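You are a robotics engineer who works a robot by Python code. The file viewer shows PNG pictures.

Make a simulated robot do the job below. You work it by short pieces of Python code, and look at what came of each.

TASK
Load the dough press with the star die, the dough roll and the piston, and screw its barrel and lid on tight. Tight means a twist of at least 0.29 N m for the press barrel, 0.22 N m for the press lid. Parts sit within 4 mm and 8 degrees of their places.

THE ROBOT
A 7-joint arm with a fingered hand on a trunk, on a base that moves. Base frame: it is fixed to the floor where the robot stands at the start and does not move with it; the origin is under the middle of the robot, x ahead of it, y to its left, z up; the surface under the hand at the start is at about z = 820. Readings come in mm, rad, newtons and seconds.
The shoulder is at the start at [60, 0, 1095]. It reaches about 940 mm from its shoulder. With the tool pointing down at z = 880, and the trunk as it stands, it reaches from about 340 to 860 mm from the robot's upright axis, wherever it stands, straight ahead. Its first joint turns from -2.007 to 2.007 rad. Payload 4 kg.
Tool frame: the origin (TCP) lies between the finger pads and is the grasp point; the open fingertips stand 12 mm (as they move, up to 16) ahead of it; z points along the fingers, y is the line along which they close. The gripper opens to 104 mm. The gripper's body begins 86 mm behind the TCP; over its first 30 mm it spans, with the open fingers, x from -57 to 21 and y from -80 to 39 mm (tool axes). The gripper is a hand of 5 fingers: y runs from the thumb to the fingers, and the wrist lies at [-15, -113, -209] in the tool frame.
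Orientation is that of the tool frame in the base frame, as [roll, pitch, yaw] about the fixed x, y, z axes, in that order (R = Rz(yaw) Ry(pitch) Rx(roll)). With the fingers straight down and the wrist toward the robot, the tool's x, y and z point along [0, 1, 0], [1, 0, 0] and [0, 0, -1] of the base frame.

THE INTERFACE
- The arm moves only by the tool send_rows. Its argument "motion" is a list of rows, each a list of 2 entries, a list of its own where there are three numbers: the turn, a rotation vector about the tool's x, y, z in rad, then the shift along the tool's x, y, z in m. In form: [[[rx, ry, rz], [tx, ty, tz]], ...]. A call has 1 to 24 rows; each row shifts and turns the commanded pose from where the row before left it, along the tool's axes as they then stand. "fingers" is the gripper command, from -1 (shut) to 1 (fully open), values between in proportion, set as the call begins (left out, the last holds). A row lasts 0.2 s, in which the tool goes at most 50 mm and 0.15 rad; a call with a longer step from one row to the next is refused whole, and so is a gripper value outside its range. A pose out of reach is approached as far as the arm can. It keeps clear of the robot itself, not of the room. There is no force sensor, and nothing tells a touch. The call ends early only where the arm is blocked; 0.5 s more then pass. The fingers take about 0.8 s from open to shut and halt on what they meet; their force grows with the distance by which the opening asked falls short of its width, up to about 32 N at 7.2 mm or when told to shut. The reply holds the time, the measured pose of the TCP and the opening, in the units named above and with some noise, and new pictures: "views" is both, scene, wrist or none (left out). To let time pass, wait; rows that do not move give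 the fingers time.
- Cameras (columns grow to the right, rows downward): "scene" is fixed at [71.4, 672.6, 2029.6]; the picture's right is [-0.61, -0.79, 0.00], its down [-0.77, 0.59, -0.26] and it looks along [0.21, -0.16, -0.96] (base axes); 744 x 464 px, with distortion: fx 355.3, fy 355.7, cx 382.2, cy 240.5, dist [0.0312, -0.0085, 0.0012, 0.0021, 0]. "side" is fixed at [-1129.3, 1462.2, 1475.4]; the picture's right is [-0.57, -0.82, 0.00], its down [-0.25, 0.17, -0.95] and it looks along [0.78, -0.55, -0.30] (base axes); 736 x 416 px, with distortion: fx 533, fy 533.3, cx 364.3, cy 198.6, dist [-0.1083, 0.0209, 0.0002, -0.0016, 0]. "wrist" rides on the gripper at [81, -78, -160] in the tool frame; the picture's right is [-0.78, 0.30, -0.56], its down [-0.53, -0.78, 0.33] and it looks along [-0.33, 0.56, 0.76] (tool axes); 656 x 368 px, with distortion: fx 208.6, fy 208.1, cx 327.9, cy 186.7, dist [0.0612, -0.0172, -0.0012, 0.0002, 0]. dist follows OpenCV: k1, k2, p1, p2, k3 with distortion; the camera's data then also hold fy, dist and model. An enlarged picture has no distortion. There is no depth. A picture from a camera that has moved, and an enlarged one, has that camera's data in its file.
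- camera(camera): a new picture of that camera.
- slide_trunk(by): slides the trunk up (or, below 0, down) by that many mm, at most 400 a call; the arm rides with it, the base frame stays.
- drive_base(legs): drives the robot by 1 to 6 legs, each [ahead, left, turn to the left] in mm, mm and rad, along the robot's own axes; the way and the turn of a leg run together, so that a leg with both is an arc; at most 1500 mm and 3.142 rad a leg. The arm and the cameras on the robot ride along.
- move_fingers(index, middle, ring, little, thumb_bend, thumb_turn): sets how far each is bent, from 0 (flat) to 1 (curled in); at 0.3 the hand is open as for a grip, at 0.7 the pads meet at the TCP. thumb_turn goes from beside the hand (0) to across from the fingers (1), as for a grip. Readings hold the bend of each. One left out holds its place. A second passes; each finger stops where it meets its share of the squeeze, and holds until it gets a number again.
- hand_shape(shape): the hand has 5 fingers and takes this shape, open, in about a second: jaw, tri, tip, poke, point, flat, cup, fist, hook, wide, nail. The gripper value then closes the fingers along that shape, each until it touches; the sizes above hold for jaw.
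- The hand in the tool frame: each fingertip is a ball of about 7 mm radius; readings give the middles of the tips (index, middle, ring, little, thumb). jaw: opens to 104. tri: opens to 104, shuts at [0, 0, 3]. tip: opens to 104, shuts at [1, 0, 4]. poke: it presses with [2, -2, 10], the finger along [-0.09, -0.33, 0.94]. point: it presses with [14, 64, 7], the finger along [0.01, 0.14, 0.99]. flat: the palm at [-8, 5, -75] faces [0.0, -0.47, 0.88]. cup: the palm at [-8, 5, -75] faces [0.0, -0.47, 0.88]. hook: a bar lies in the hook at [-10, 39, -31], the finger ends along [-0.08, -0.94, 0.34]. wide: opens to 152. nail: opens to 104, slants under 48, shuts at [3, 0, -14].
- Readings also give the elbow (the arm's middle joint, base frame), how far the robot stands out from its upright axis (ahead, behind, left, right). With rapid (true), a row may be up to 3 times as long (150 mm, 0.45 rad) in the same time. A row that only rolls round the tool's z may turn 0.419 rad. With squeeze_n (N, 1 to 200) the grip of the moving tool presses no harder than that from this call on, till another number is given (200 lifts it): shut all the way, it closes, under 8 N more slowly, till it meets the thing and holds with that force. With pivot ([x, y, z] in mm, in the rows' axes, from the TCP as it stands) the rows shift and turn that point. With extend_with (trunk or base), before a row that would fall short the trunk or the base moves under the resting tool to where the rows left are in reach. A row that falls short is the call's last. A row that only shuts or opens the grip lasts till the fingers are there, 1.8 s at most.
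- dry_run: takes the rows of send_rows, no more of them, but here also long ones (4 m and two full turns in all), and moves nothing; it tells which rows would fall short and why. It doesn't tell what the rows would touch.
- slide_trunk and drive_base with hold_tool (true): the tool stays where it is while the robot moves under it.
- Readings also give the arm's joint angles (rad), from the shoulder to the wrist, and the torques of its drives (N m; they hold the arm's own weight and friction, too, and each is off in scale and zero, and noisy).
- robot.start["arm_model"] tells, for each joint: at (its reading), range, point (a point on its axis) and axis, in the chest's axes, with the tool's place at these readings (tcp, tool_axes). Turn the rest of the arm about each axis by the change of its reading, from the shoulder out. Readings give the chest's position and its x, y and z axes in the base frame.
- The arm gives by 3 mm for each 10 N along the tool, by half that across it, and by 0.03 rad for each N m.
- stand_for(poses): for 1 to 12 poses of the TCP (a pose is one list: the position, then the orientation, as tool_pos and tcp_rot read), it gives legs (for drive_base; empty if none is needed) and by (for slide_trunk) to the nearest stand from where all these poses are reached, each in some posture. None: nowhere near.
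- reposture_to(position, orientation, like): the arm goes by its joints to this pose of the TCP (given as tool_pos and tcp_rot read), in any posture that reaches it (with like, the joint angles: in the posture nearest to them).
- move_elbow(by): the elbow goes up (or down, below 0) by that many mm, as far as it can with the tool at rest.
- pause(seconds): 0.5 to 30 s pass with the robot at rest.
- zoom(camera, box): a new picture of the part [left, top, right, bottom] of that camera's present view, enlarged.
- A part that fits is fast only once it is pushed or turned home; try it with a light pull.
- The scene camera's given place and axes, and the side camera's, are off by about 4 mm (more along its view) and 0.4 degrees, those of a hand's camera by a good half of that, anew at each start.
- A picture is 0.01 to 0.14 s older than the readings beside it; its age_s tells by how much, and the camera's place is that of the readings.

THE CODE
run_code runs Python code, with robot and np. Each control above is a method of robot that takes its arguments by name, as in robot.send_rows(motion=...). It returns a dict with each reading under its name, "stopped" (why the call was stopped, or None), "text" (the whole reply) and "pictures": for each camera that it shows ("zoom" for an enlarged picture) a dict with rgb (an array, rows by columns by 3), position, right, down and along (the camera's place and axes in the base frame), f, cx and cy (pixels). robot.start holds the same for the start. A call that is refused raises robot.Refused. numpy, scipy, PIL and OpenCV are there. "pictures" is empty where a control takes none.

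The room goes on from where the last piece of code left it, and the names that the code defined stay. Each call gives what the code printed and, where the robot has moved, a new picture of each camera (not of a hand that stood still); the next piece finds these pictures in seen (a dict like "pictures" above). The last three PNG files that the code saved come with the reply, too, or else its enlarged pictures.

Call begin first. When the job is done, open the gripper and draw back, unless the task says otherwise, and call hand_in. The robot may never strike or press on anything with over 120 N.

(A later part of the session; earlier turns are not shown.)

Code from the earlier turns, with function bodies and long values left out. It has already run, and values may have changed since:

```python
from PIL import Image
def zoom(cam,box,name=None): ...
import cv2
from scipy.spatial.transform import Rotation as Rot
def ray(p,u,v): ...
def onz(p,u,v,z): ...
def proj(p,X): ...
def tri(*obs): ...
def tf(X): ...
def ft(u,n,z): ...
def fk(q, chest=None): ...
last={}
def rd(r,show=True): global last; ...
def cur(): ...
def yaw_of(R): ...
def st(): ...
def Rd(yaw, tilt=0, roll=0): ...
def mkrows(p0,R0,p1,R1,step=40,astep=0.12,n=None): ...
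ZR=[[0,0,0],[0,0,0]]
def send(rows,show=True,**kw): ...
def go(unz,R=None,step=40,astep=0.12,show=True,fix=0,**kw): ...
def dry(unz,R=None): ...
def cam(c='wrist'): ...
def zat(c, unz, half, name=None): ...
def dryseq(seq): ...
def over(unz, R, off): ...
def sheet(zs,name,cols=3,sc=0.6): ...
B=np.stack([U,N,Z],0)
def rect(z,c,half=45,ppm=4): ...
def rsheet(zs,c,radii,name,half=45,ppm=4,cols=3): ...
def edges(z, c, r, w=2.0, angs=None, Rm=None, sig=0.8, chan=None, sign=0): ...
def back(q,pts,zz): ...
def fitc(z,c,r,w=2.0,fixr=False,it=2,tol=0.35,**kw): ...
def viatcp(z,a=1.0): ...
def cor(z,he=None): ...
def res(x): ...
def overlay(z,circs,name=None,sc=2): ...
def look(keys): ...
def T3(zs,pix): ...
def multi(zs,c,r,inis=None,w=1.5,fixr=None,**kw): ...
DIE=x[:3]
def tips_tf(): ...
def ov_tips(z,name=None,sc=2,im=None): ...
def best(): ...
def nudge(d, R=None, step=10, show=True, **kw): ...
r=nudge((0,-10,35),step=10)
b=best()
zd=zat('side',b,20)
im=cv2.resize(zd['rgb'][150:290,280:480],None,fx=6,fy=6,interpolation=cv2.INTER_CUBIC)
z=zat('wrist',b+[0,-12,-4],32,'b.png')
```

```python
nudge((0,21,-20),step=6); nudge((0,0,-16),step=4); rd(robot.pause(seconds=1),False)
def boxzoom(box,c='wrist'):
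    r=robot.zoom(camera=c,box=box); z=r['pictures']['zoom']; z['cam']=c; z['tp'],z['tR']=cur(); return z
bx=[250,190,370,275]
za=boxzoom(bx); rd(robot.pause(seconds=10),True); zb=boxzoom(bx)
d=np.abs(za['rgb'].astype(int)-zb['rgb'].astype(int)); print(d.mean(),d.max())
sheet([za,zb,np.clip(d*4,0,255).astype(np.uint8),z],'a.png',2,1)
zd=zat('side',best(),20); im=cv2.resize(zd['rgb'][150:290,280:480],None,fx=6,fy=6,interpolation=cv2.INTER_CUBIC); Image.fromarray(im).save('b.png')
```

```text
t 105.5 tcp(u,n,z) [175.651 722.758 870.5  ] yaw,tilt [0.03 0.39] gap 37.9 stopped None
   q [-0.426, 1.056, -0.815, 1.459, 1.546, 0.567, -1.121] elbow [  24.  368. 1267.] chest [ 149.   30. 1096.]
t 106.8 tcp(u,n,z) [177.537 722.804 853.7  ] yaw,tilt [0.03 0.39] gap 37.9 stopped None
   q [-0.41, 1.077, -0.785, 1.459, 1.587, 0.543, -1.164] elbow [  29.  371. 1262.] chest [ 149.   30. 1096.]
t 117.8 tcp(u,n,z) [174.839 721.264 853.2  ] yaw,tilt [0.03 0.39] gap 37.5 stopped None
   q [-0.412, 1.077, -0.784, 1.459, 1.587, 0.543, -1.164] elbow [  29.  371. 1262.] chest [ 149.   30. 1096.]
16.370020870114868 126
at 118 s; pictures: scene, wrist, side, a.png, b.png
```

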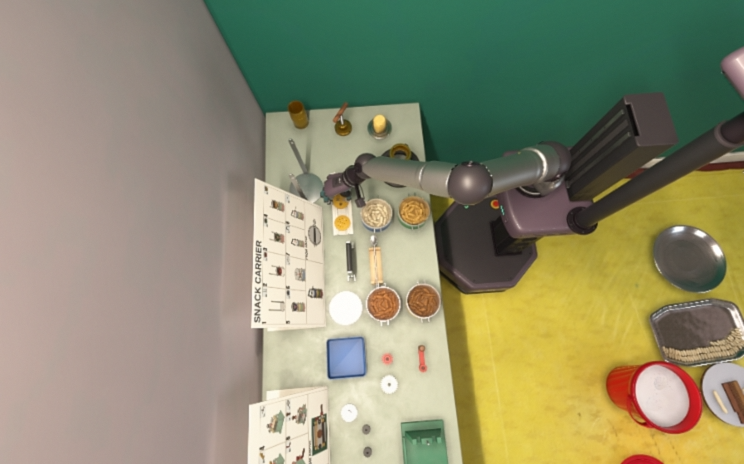

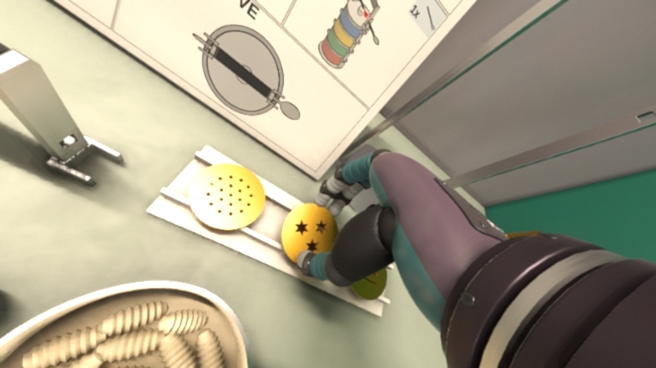

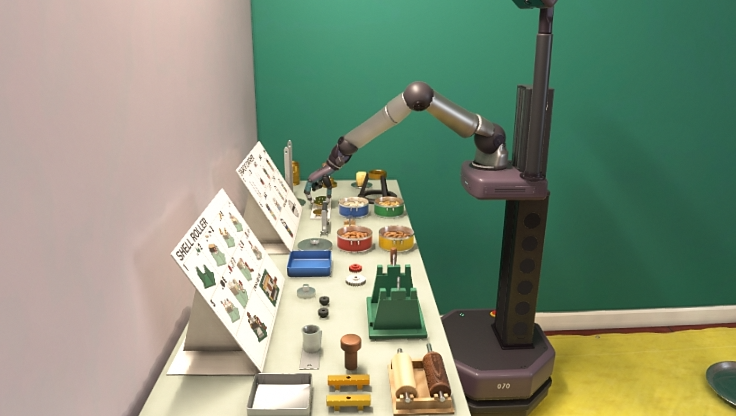

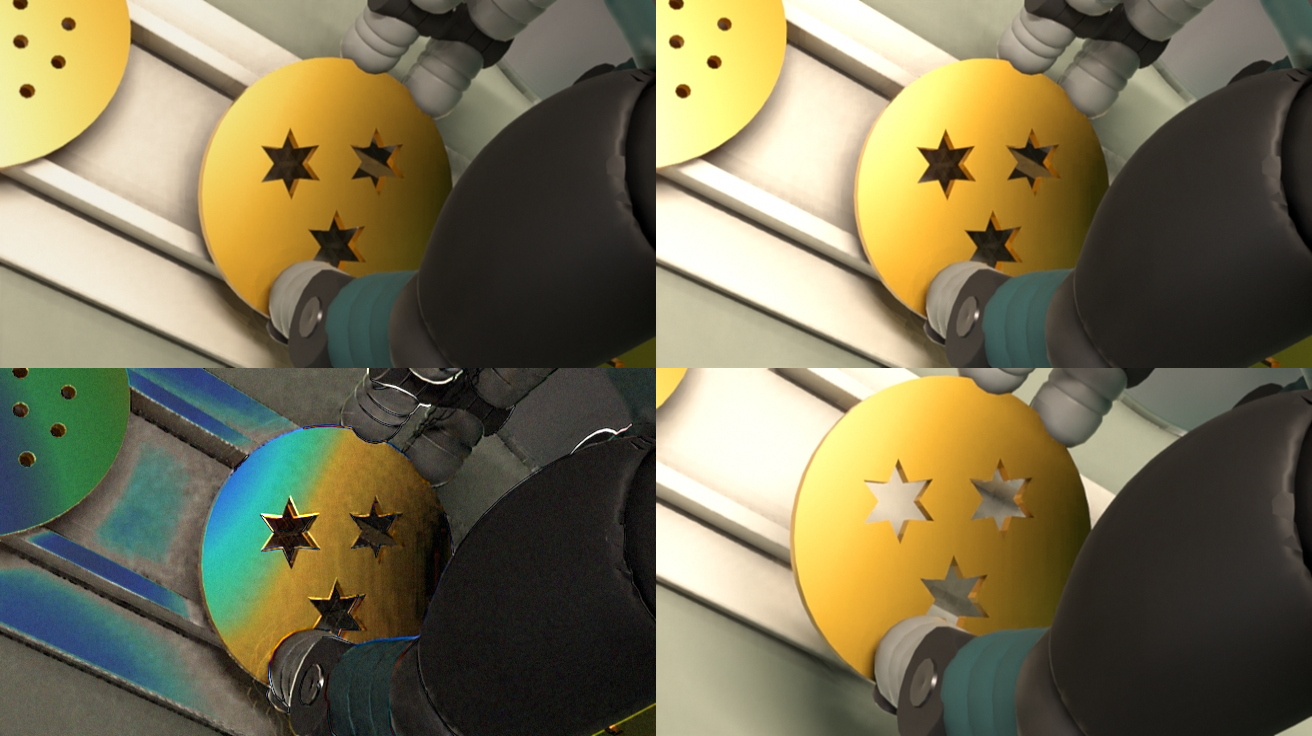

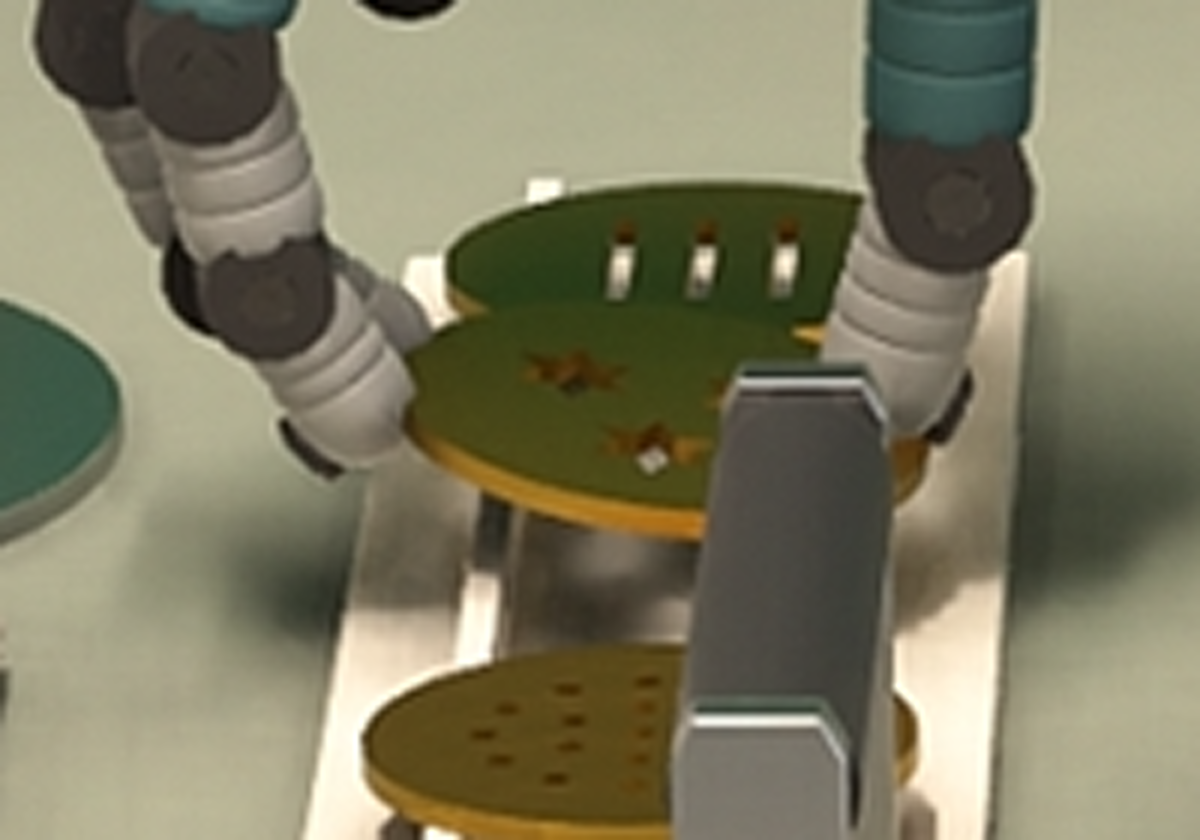

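```python
def smooth(unz,R=None,n=12,show=True,**kw):
    p0,R0=cur(); p1=ft(*unz); R1=R0 if R is None else R
    rv=Rot.from_matrix(R0.T@R1).as_rotvec(); s=(1-np.cos(np.pi*np.arange(n+1)/n))/2; rows=[]
    for i in range(n):
        Ri=R0@Rot.from_rotvec(rv*s[i]).as_matrix(); ds=s[i+1]-s[i]
        rows.append([(rv*ds).tolist(),(Ri.T@(p1-p0)*ds/1000).tolist()])
    return send(rows,show,**kw)
smooth((185,690,958),Rd(0),n=9)
smooth((301.3,503.6,958),Rd(0),n=14); rd(robot.pause(seconds=.5),True)
b=best(); print(b)
zw=zat('wrist',(301,494,940),50,'a.png'); zd=zat('side',(301,494,940),20,'b.png'); zs=zat('scene',(301,494,940),20,'c.png')
```

```text
t 120.8 tcp(u,n,z) [185.434 692.673 958.3  ] yaw,tilt [0.09 0.31] gap 38.3 stopped None
   q [-0.517, 0.869, -0.951, 1.566, 1.368, 0.658, -1.019] elbow [  17.  322. 1322.] chest [ 149.   30. 1096.]
t 124.1 tcp(u,n,z) [301.379 501.649 956.5  ] yaw,tilt [-0.09  0.47] gap 0.0 stopped None
   q [-0.333, 0.531, -1.011, 2.101, 1.55, 0.717, -1.74] elbow [  90.  256. 1399.] chest [ 149.   30. 1098.]
t 124.6 tcp(u,n,z) [301.407 501.787 956.5  ] yaw,tilt [-0.03  0.39] gap 0.0 stopped None
   q [-0.333, 0.531, -1.011, 2.101, 1.548, 0.717, -1.74] elbow [  94.  254. 1399.] chest [ 149.   30. 1098.]
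[301.244 501.622 956.386]
at 125 s; pictures: scene, wrist, side, a.png, b.png, c.png
```

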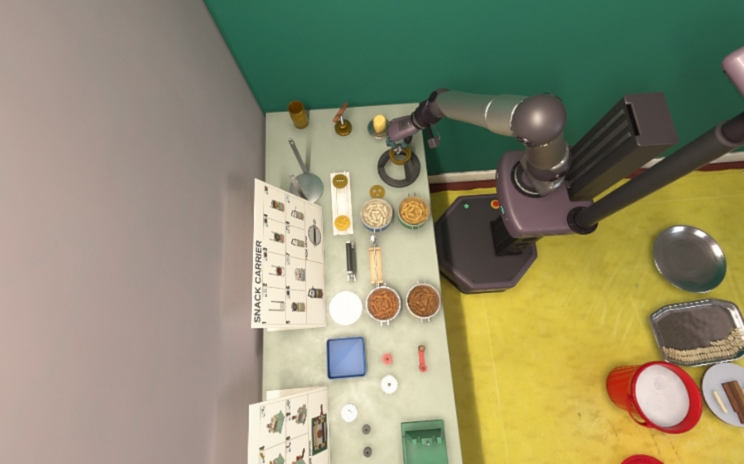

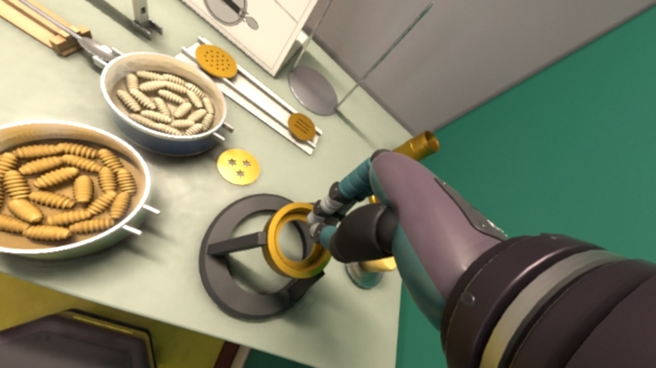

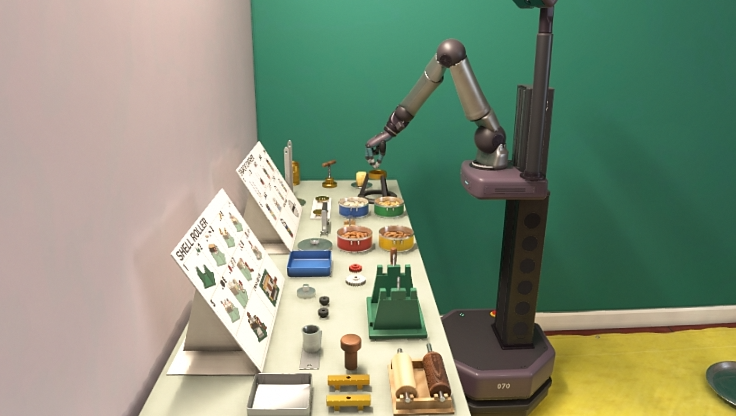

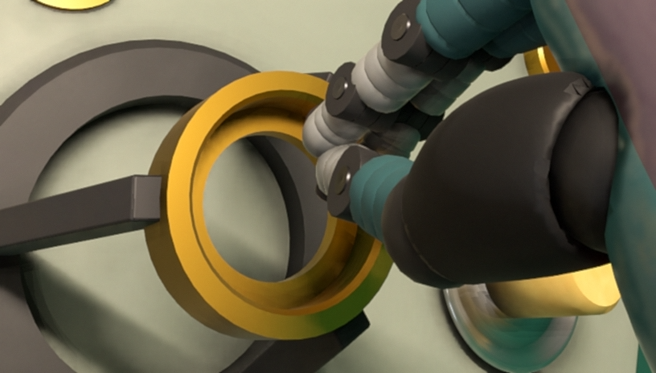

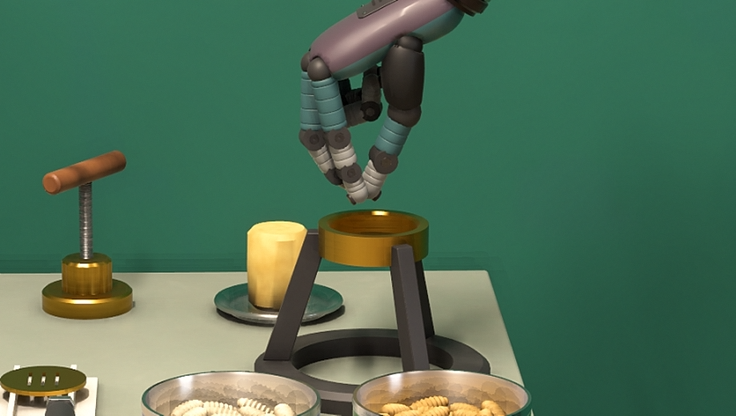

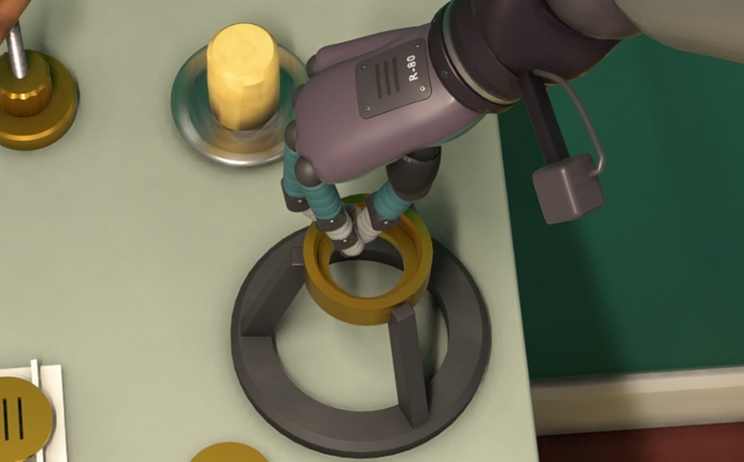

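```python
nudge((0,0,50),step=25)
go((260,590,980),Rd(0))
DIE2=np.array([228,585,822.5])
r=rd(robot.hand_shape(shape='nail'),False); print(r['finger_gap'],r['fingertips'],r['bend'])
zz=zat('wrist',DIE2,60,'b.png')
ims=[]
for f in (0.6,0.4,0.25,0.1,-0.1,-0.4):
    r=send([ZR],show=False,fingers=f,squeeze_n=200); print(f,r['finger_gap'],r['fingertips'],r['bend'])
    zd=zat('side',(260,590,1000),20); ims.append(cv2.resize(zd['rgb'][130:280,260:480],None,fx=3,fy=3,interpolation=cv2.INTER_CUBIC))
Image.fromarray(np.vstack([np.hstack(ims[i:i+2]) for i in (0,2,4)])).save('a.png')
```

```text
t 125.6 tcp(u,n,z) [ 301.741  502.008 1006.6  ] yaw,tilt [-0.14  0.44] gap 0.0 stopped None
   q [-0.459, 0.414, -1.143, 2.061, 1.302, 0.717, -1.515] elbow [  88.  215. 1415.] chest [ 149.   30. 1097.]
t 126.8 tcp(u,n,z) [259.513 589.996 979.   ] yaw,tilt [0.03 0.31] gap 0.0 stopped None
   q [-0.454, 0.632, -0.998, 1.866, 1.403, 0.679, -1.36] elbow [  59.  273. 1378.] chest [ 149.   31. 1097.]
95.8 [[0.7, 52.8, 3.7], [-8.7, -4.5, -47.2], [-24.9, -6.1, -59.0], [-36.3, -8.7, -64.9], [0.1, -55.9, 3.4]] [0.33, 0.93, 0.97, 0.99, 0.33, 0.98]
0.6 89.7 [[0.9, 46.7, 5.9], [-9.0, -4.0, -46.7], [-24.7, -6.8, -54.7], [-36.8, -8.2, -61.9], [0.1, -49.6, 3.3]] [0.37, 0.93, 0.95, 0.96, 0.38, 0.99]
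0.4 74.0 [[-0.5, 42.8, 4.0], [-9.0, -4.0, -46.7], [-24.7, -6.8, -54.7], [-36.8, -8.2, -61.9], [0.2, -44.3, 2.6]] [0.42, 0.93, 0.95, 0.96, 0.42, 1.0]
0.25 64.6 [[0.3, 39.5, -1.2], [-9.0, -4.0, -46.7], [-24.7, -6.8, -54.7], [-37.2, -7.9, -62.3], [-0.8, -39.8, -2.2]] [0.47, 0.93, 0.95, 0.96, 0.39, 1.0]
0.1 55.3 [[0.0, 34.4, -8.4], [-9.0, -4.0, -46.7], [-24.9, -7.6, -56.1], [-35.5, -8.1, -61.6], [0.0, -34.1, -9.2]] [0.54, 0.93, 0.95, 0.96, 0.38, 1.0]
-0.1 42.0 [[1.1, 28.7, -14.1], [-8.8, -4.5, -48.2], [-24.9, -7.6, -56.1], [-35.5, -8.1, -61.6], [1.5, -27.7, -13.6]] [0.64, 0.94, 0.95, 0.96, 0.41, 1.0]
-0.4 30.7 [[2.1, 22.5, -14.0], [-9.2, -3.4, -47.1], [-25.2, -6.5, -55.1], [-35.5, -8.1, -61.6], [1.5, -22.4, -15.3]] [0.7, 0.93, 0.95, 0.96, 0.5, 1.0]
at 137 s; pictures: scene, wrist, side, b.png, a.png
```

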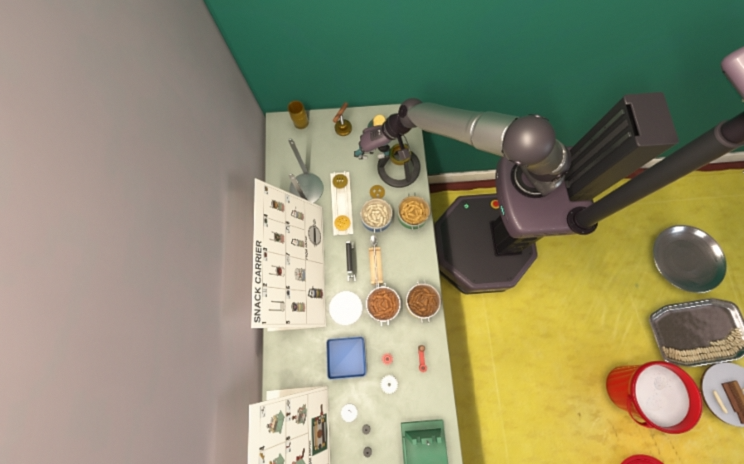

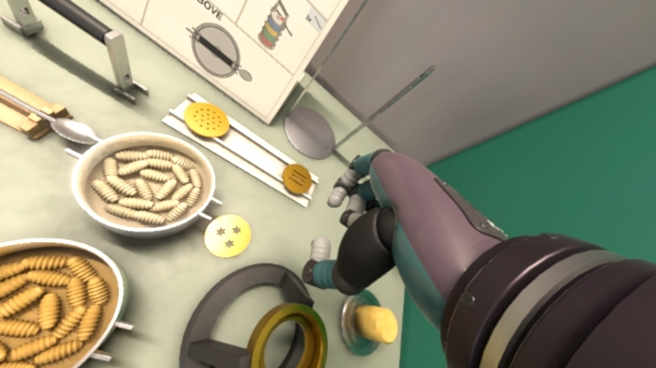

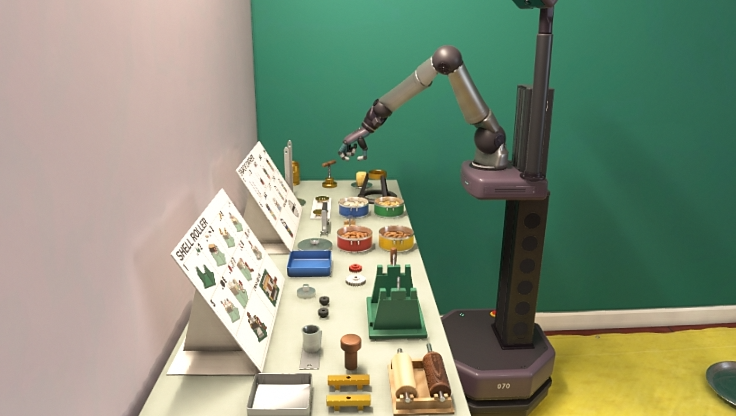

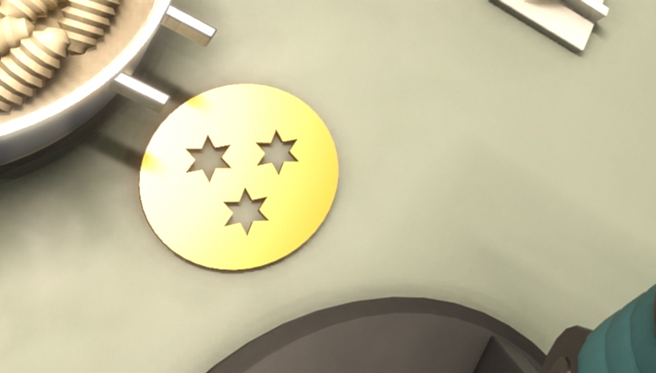

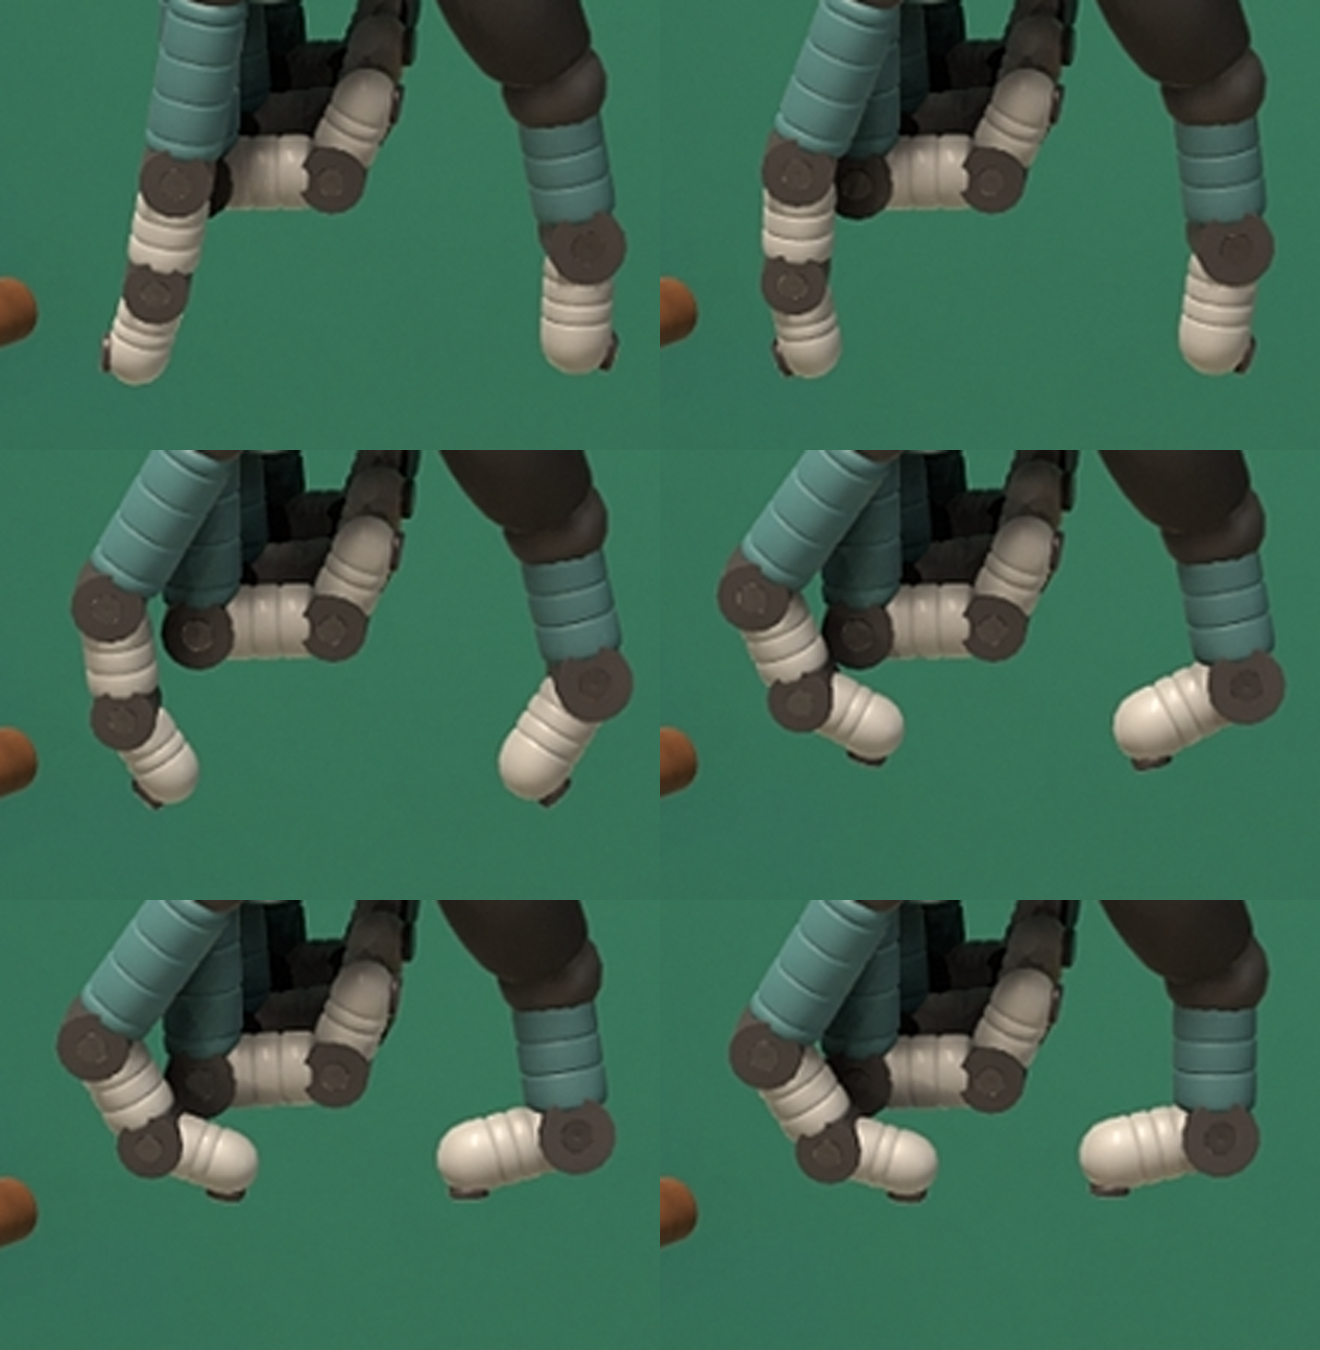

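```python
send([ZR],show=False,fingers=0.12)
X=tf(onz(cor(zz),240,175,822.5)); print(X); DIE2=X
go((DIE2[0]+8,DIE2[1]+5,950),Rd(-30)); rd(robot.pause(seconds=.5),False); z1=zat('wrist',DIE2,45)
go((DIE2[0]+5,DIE2[1],880),Rd(-30),step=20); rd(robot.pause(seconds=.5),False); z2=zat('wrist',DIE2,45)
x=multi([zz,z1,z2],DIE2,28.5,w=2,fixr=28.5); 
rsheet([zz,z1,z2],x[:3],[28.5],'a.png',half=40); print(last['fingertips'],last['finger_gap'])
zs=zat('scene',(230,560,860),60,'b.png')
```

```text
[206.87  578.662 822.5  ]
t 139.2 tcp(u,n,z) [213.271 582.733 951.2  ] yaw,tilt [-29.99   0.27] gap 57.6 stopped None
   q [-0.841, 0.822, -1.203, 1.951, 1.283, 0.445, -0.545] elbow [ -41.  259. 1333.] chest [ 148.   31. 1098.]
t 141.1 tcp(u,n,z) [212.059 578.939 880.3  ] yaw,tilt [-29.94   0.39] gap 57.6 stopped None
   q [-0.703, 0.88, -0.962, 1.977, 1.66, 0.291, -0.894] elbow [ -24.  294. 1317.] chest [ 148.   31. 1097.]
   [207.624 579.667 822.5  ] 28.51 120 0.036
   [207.748 579.218 822.5  ] 28.57 103 0.041
   [208.152 580.274 822.5  ] 28.73 101 0.164
=> [207.472 579.587 823.638  28.5  ] rms 0.33012318739274626
[[0.4, 35.8, -6.2], [-9.2, -3.4, -47.1], [-25.2, -6.5, -55.1], [-35.5, -8.1, -61.6], [-0.1, -37.0, -6.9]] 57.6
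at 142 s; pictures: scene, wrist, side, a.png, b.png
```

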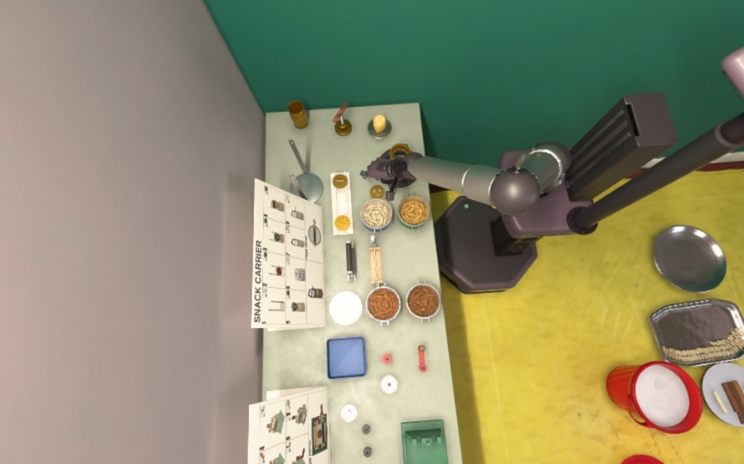

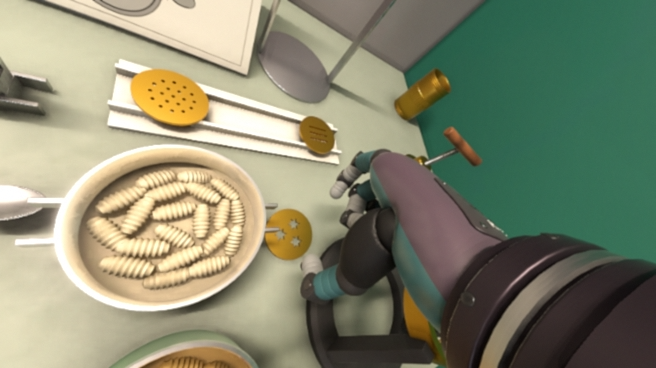

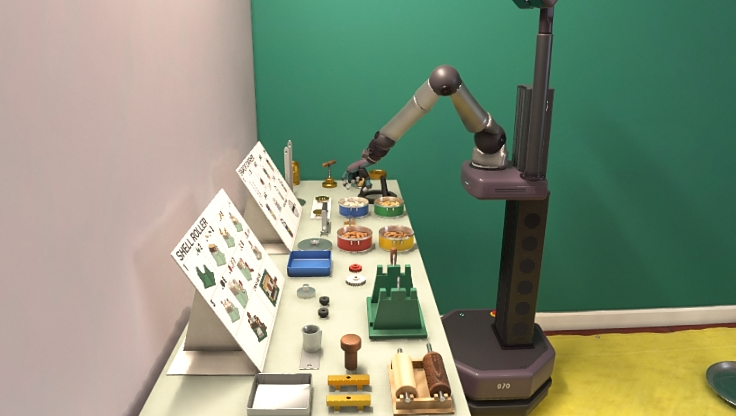

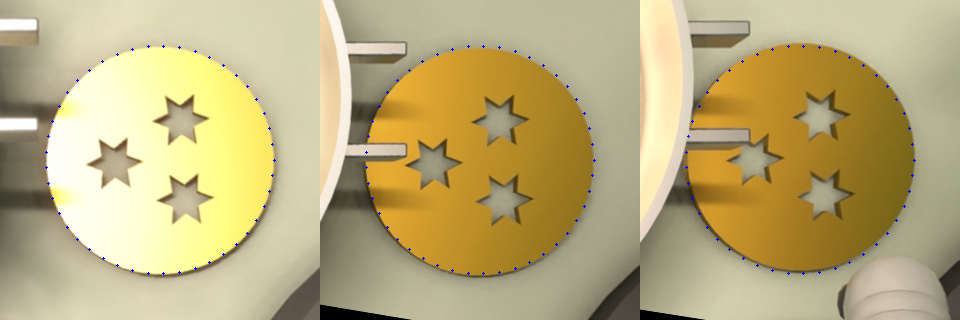

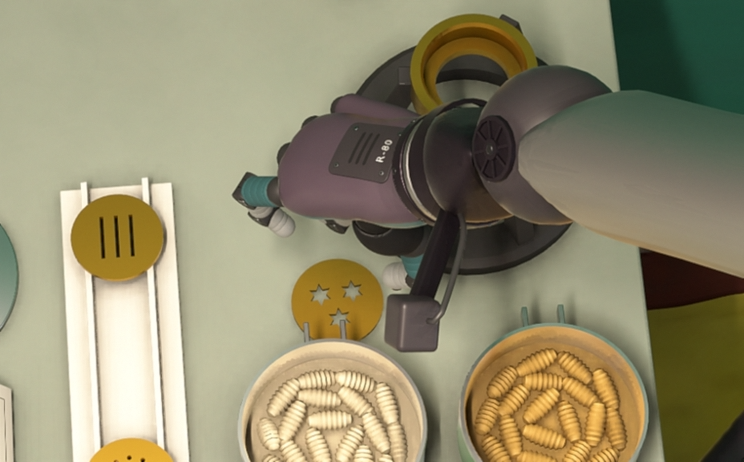

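```python
c0=x[:3].copy()
def rp(z,px,py): 
    P=np.array([c0[0]+(px-159.5)/4,c0[1]-(py-159.5)/4,c0[2]]); return (cor(z),*proj(cor(z),P@B)[0])
for pp in ([(36,124),(86,150),(109,136)],[(36,28),(86,48),(109,28)]):
    X,e=tri(*[rp(z_,*q_) for z_,q_ in zip((zz,z1,z2),pp)]); print('pin',tf(X),e)
DIE2=np.array([207.7,579.7,823.0])
go((210,579.7,870),Rd(-10),step=20)
go((207.7,580,845),Rd(-10),step=10); rd(robot.pause(seconds=.5),False)
z=zat('wrist',DIE2,45); c,r_,pts,sd=fitc(z,DIE2,28.5,1.5); b=best(); print('die',c,r_,sd,'tcp',b)
ov_tips(z,'a.png',im=overlay(z,[(c,r_)])); zs=zat('scene',DIE2,30,'b.png'); zd=zat('side',DIE2+[0,0,30],30,'c.png')
```

```text
pin [176.82  578.214 867.142] [0.24, 0.41, 0.63]
pin [176.89  599.685 866.727] [0.82, 0.13, 0.91]
t 142.8 tcp(u,n,z) [212.4   580.602 871.1  ] yaw,tilt [-10.17   0.24] gap 57.6 stopped None
   q [-0.632, 0.935, -0.995, 1.995, 1.991, 0.59, -1.517] elbow [ -19.  316. 1303.] chest [ 148.   31. 1097.]
t 143.9 tcp(u,n,z) [206.102 580.161 844.2  ] yaw,tilt [-10.     0.12] gap 57.6 stopped None
   q [-0.63, 1.011, -0.967, 1.991, 2.107, 0.609, -1.58] elbow [ -24.  330. 1282.] chest [ 148.   31. 1098.]
die [208.455 580.892 823.   ] 28.539500394253384 0.06528130050216512 tcp [206.097 579.719 843.68 ]
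at 144 s; pictures: scene, wrist, side, a.png, b.png, c.png
```

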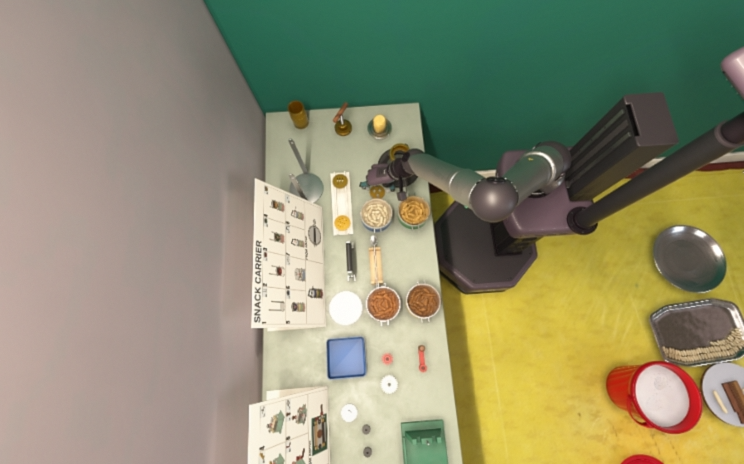

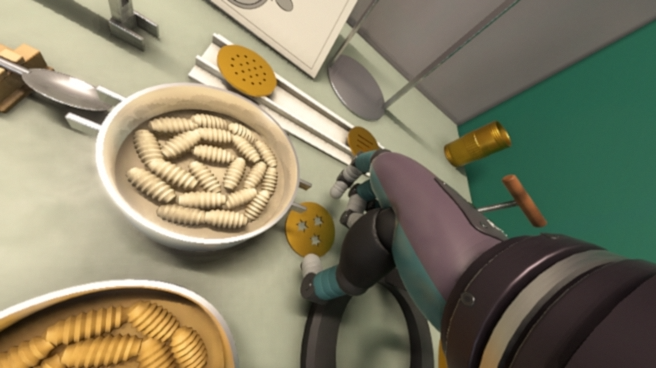

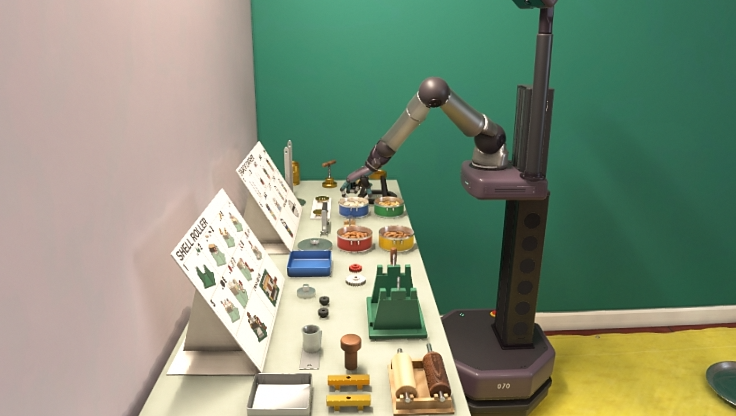

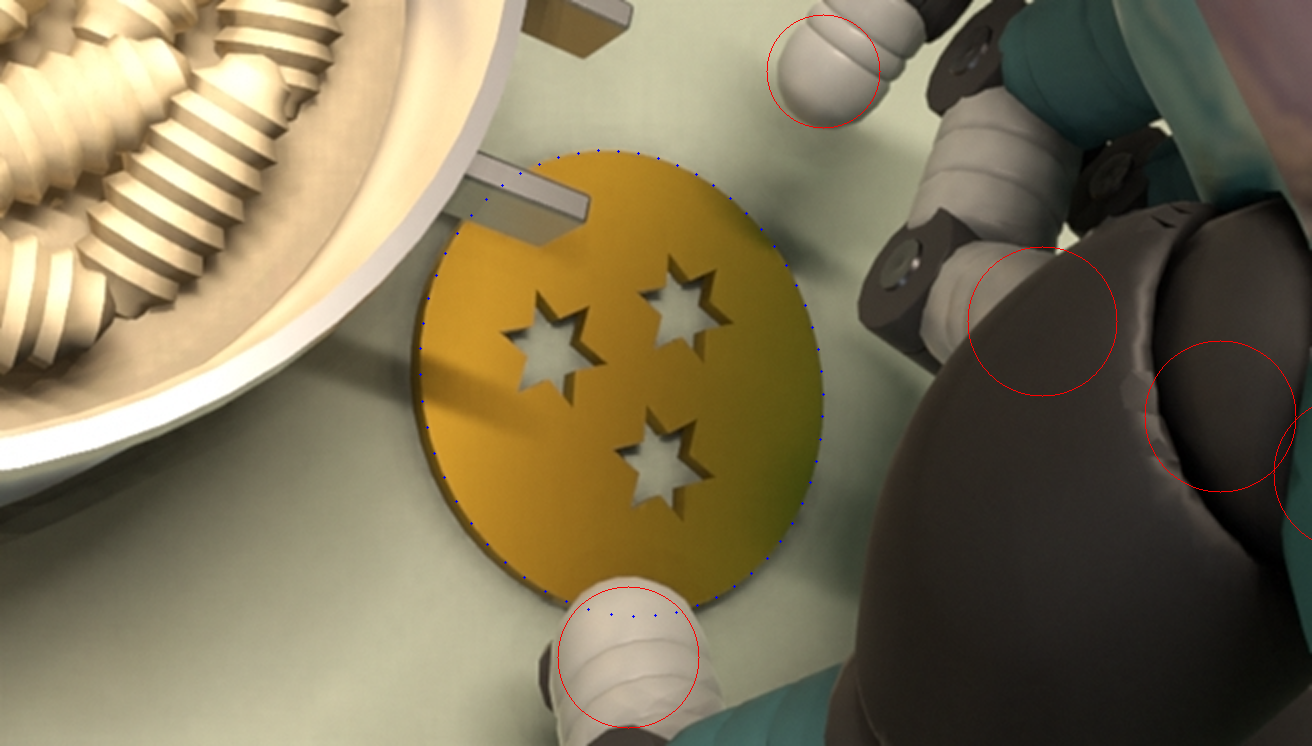

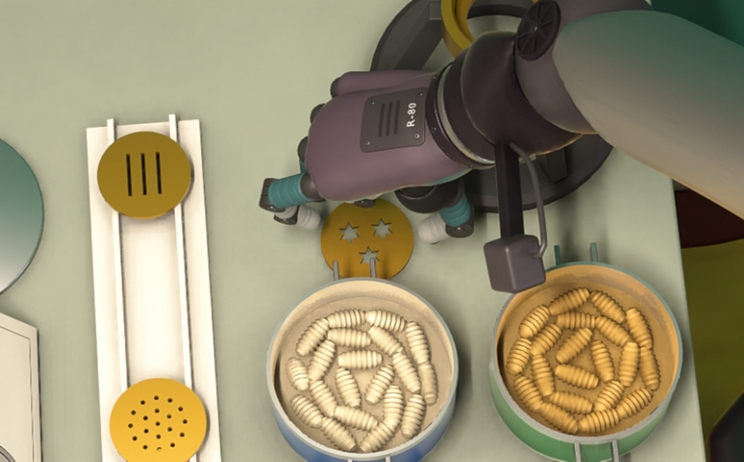

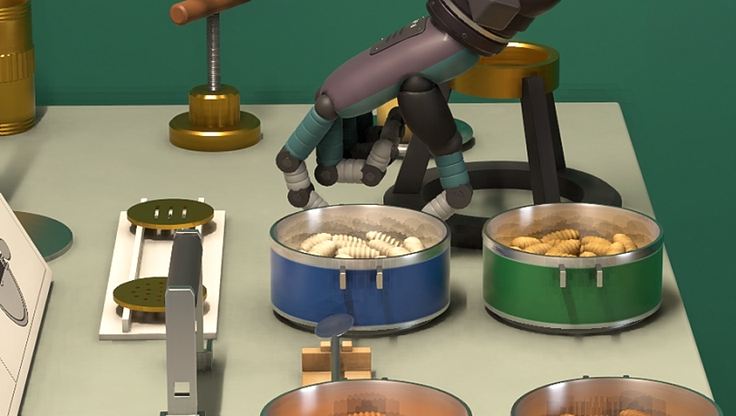

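```python
def meas(C,r,half=45,w=1.5,name=None,**kw):
    rd(robot.pause(seconds=.5),False)
    z=zat('wrist',C,half); c,r_,pts,sd=fitc(z,C,r,w,fixr=True,**kw); b=best(); p,R=cur()
    rel=R.T@((c-b)@B); print('obj',c,'n',len(pts),'sd',round(sd,3),'tcp',b,'in tool',rel)
    if name: ov_tips(z,name,im=overlay(z,[(c,r)]))
    return c,b,z
nudge(np.array([c[0],c[1],828])-b,Rd(-10),step=5)
c,b,z=meas(DIE2,28.5)
send([ZR],show=False,fingers=0.06); print(last['fingertips'],last['finger_gap'])
nudge(np.array([c[0],c[1],822.5])-b,Rd(-10),step=3)
c,b,z=meas(DIE2,28.5,name='a.png'); print(last['joint torques'],last['fingertips'])
zs=zat('scene',DIE2,30,'b.png')
```

```text
t 145.5 tcp(u,n,z) [210.374 580.223 827.1  ] yaw,tilt [-9.94  0.15] gap 57.6 stopped None
   q [-0.616, 1.059, -0.951, 1.979, 2.166, 0.63, -1.613] elbow [ -26.  340. 1267.] chest [ 148.   31. 1097.]
obj [209.084 580.155 823.   ] n 77 sd 0.122 tcp [210.463 580.387 827.005] in tool [ 1.326 -0.469  4.002]
[[1.6, 25.9, -9.0], [-9.3, -4.3, -51.4], [-25.0, -7.3, -58.9], [-35.8, -7.7, -65.3], [0.6, -26.3, -9.2]] 55.1
t 147.7 tcp(u,n,z) [206.465 580.52  824.2  ] yaw,tilt [-10.     0.03] gap 54.6 stopped None
   q [-0.618, 1.072, -0.948, 1.977, 2.185, 0.63, -1.618] elbow [ -28.  340. 1264.] chest [ 148.   31. 1097.]
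obj [207.765 580.514 823.   ] n 81 sd 0.072 tcp [206.216 580.373 824.02 ] in tool [-1.501  0.407  1.02 ]
[0.49, -15.23, -5.53, -2.17, 0.49, 0.01, -0.02] [[1.4, 35.1, -8.9], [-8.5, -3.9, -47.1], [-25.4, -6.9, -56.4], [-35.9, -8.2, -61.2], [-0.7, -36.0, -9.8]]
at 148 s; pictures: scene, wrist, side, a.png, b.png
```

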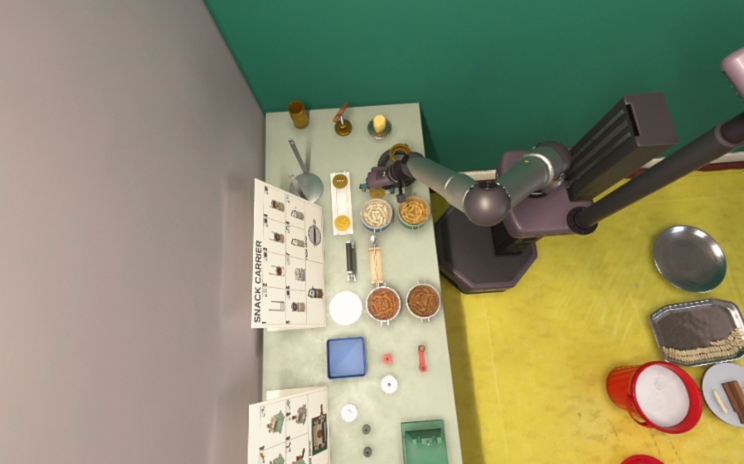

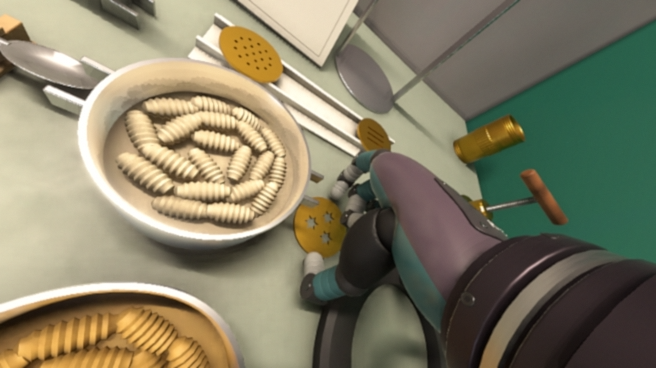

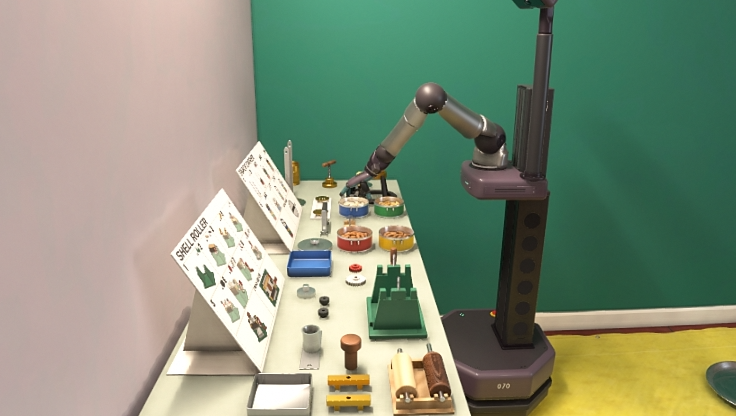

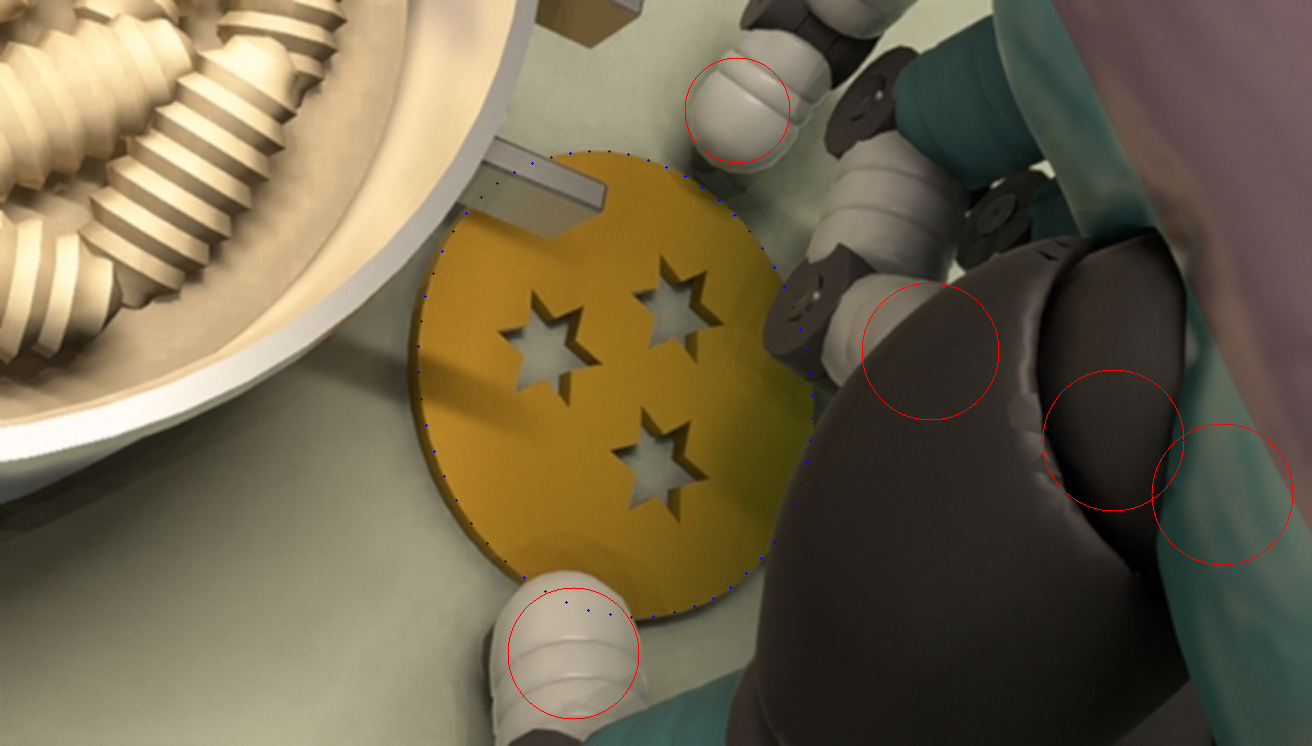

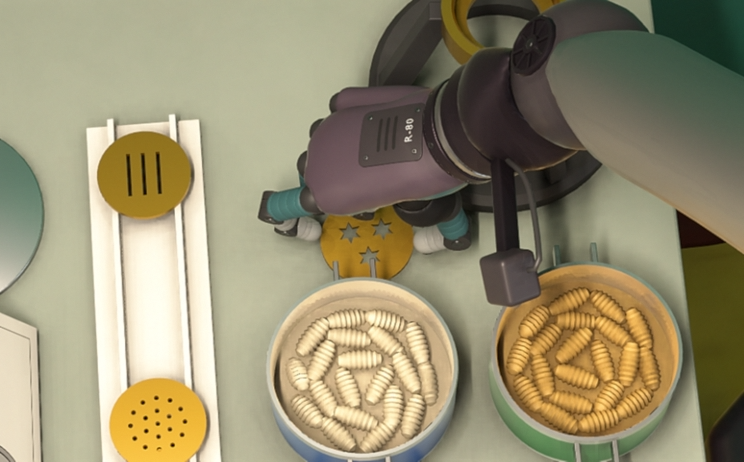

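```python
def force():
    # wrench estimate from joint torques (needs a baseline); returns Jacobian^T pinv
    q=np.array(last['joint angles']); p,R,pts,axs=fk(q)
    J=np.array([np.r_[np.cross(a,(p-pt)/1000),a] for a,pt in zip(axs,pts)]).T
    return J
def tq(n=3):
    T=[]
    for i in range(n):
        rd(robot.pause(seconds=.5),False); T.append(last['joint torques'])
    return np.mean(T,0)
def wrench(dt):
    J=force(); C=np.array(last['chest axes']).T
    w=np.linalg.lstsq(J.T,-np.array(dt),rcond=None)[0]
    return np.r_[tf(C@w[:3]),tf(C@w[3:])]
def fz(dt):
    J=force(); C=np.array(last['chest axes']).T
    w=np.linalg.lstsq(J[:3].T,-np.array(dt),rcond=None)[0]
    return tf(C@w)
T0=tq()
for d in [(1.0,0,-2),(0,0,-2),(0,0,-1.5)]:
    nudge(d,show=False); T=tq(2); print(T,'F',fz(T-T0)); c,b,z=meas(DIE2,28.5,name='a.png'); print(last['fingertips'][0],last['fingertips'][4])
```

```text
[  0.405 -15.315  -5.615  -2.06    0.515   0.005  -0.005] F [-0.186 -0.073  0.118]
obj [208.558 580.44  823.   ] n 73 sd 0.077 tcp [207.852 580.182 820.66 ] in tool [-0.651  0.377 -2.34 ]
[1.4, 35.1, -8.9] [-0.7, -36.0, -9.8]
[  0.375 -15.34   -5.175  -2.295   0.49    0.01    0.025] F [ 0.106 -0.691  0.913]
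obj [207.612 580.081 823.   ] n 49 sd 0.135 tcp [207.799 580.626 819.52 ] in tool [ 0.089 -0.567 -3.48 ]
[1.4, 35.1, -8.9] [0.2, -35.1, -10.4]
[  0.93  -14.11   -4.99   -1.21    0.255  -0.225  -0.085] F [-0.972  0.469  2.906]
obj [207.714 580.126 823.   ] n 47 sd 0.136 tcp [208.111 580.695 819.699] in tool [ 0.294 -0.624 -3.301]
[-0.6, 35.2, -9.3] [0.0, -35.7, -10.4]
at 156 s; pictures: scene, wrist, side, a.png
```

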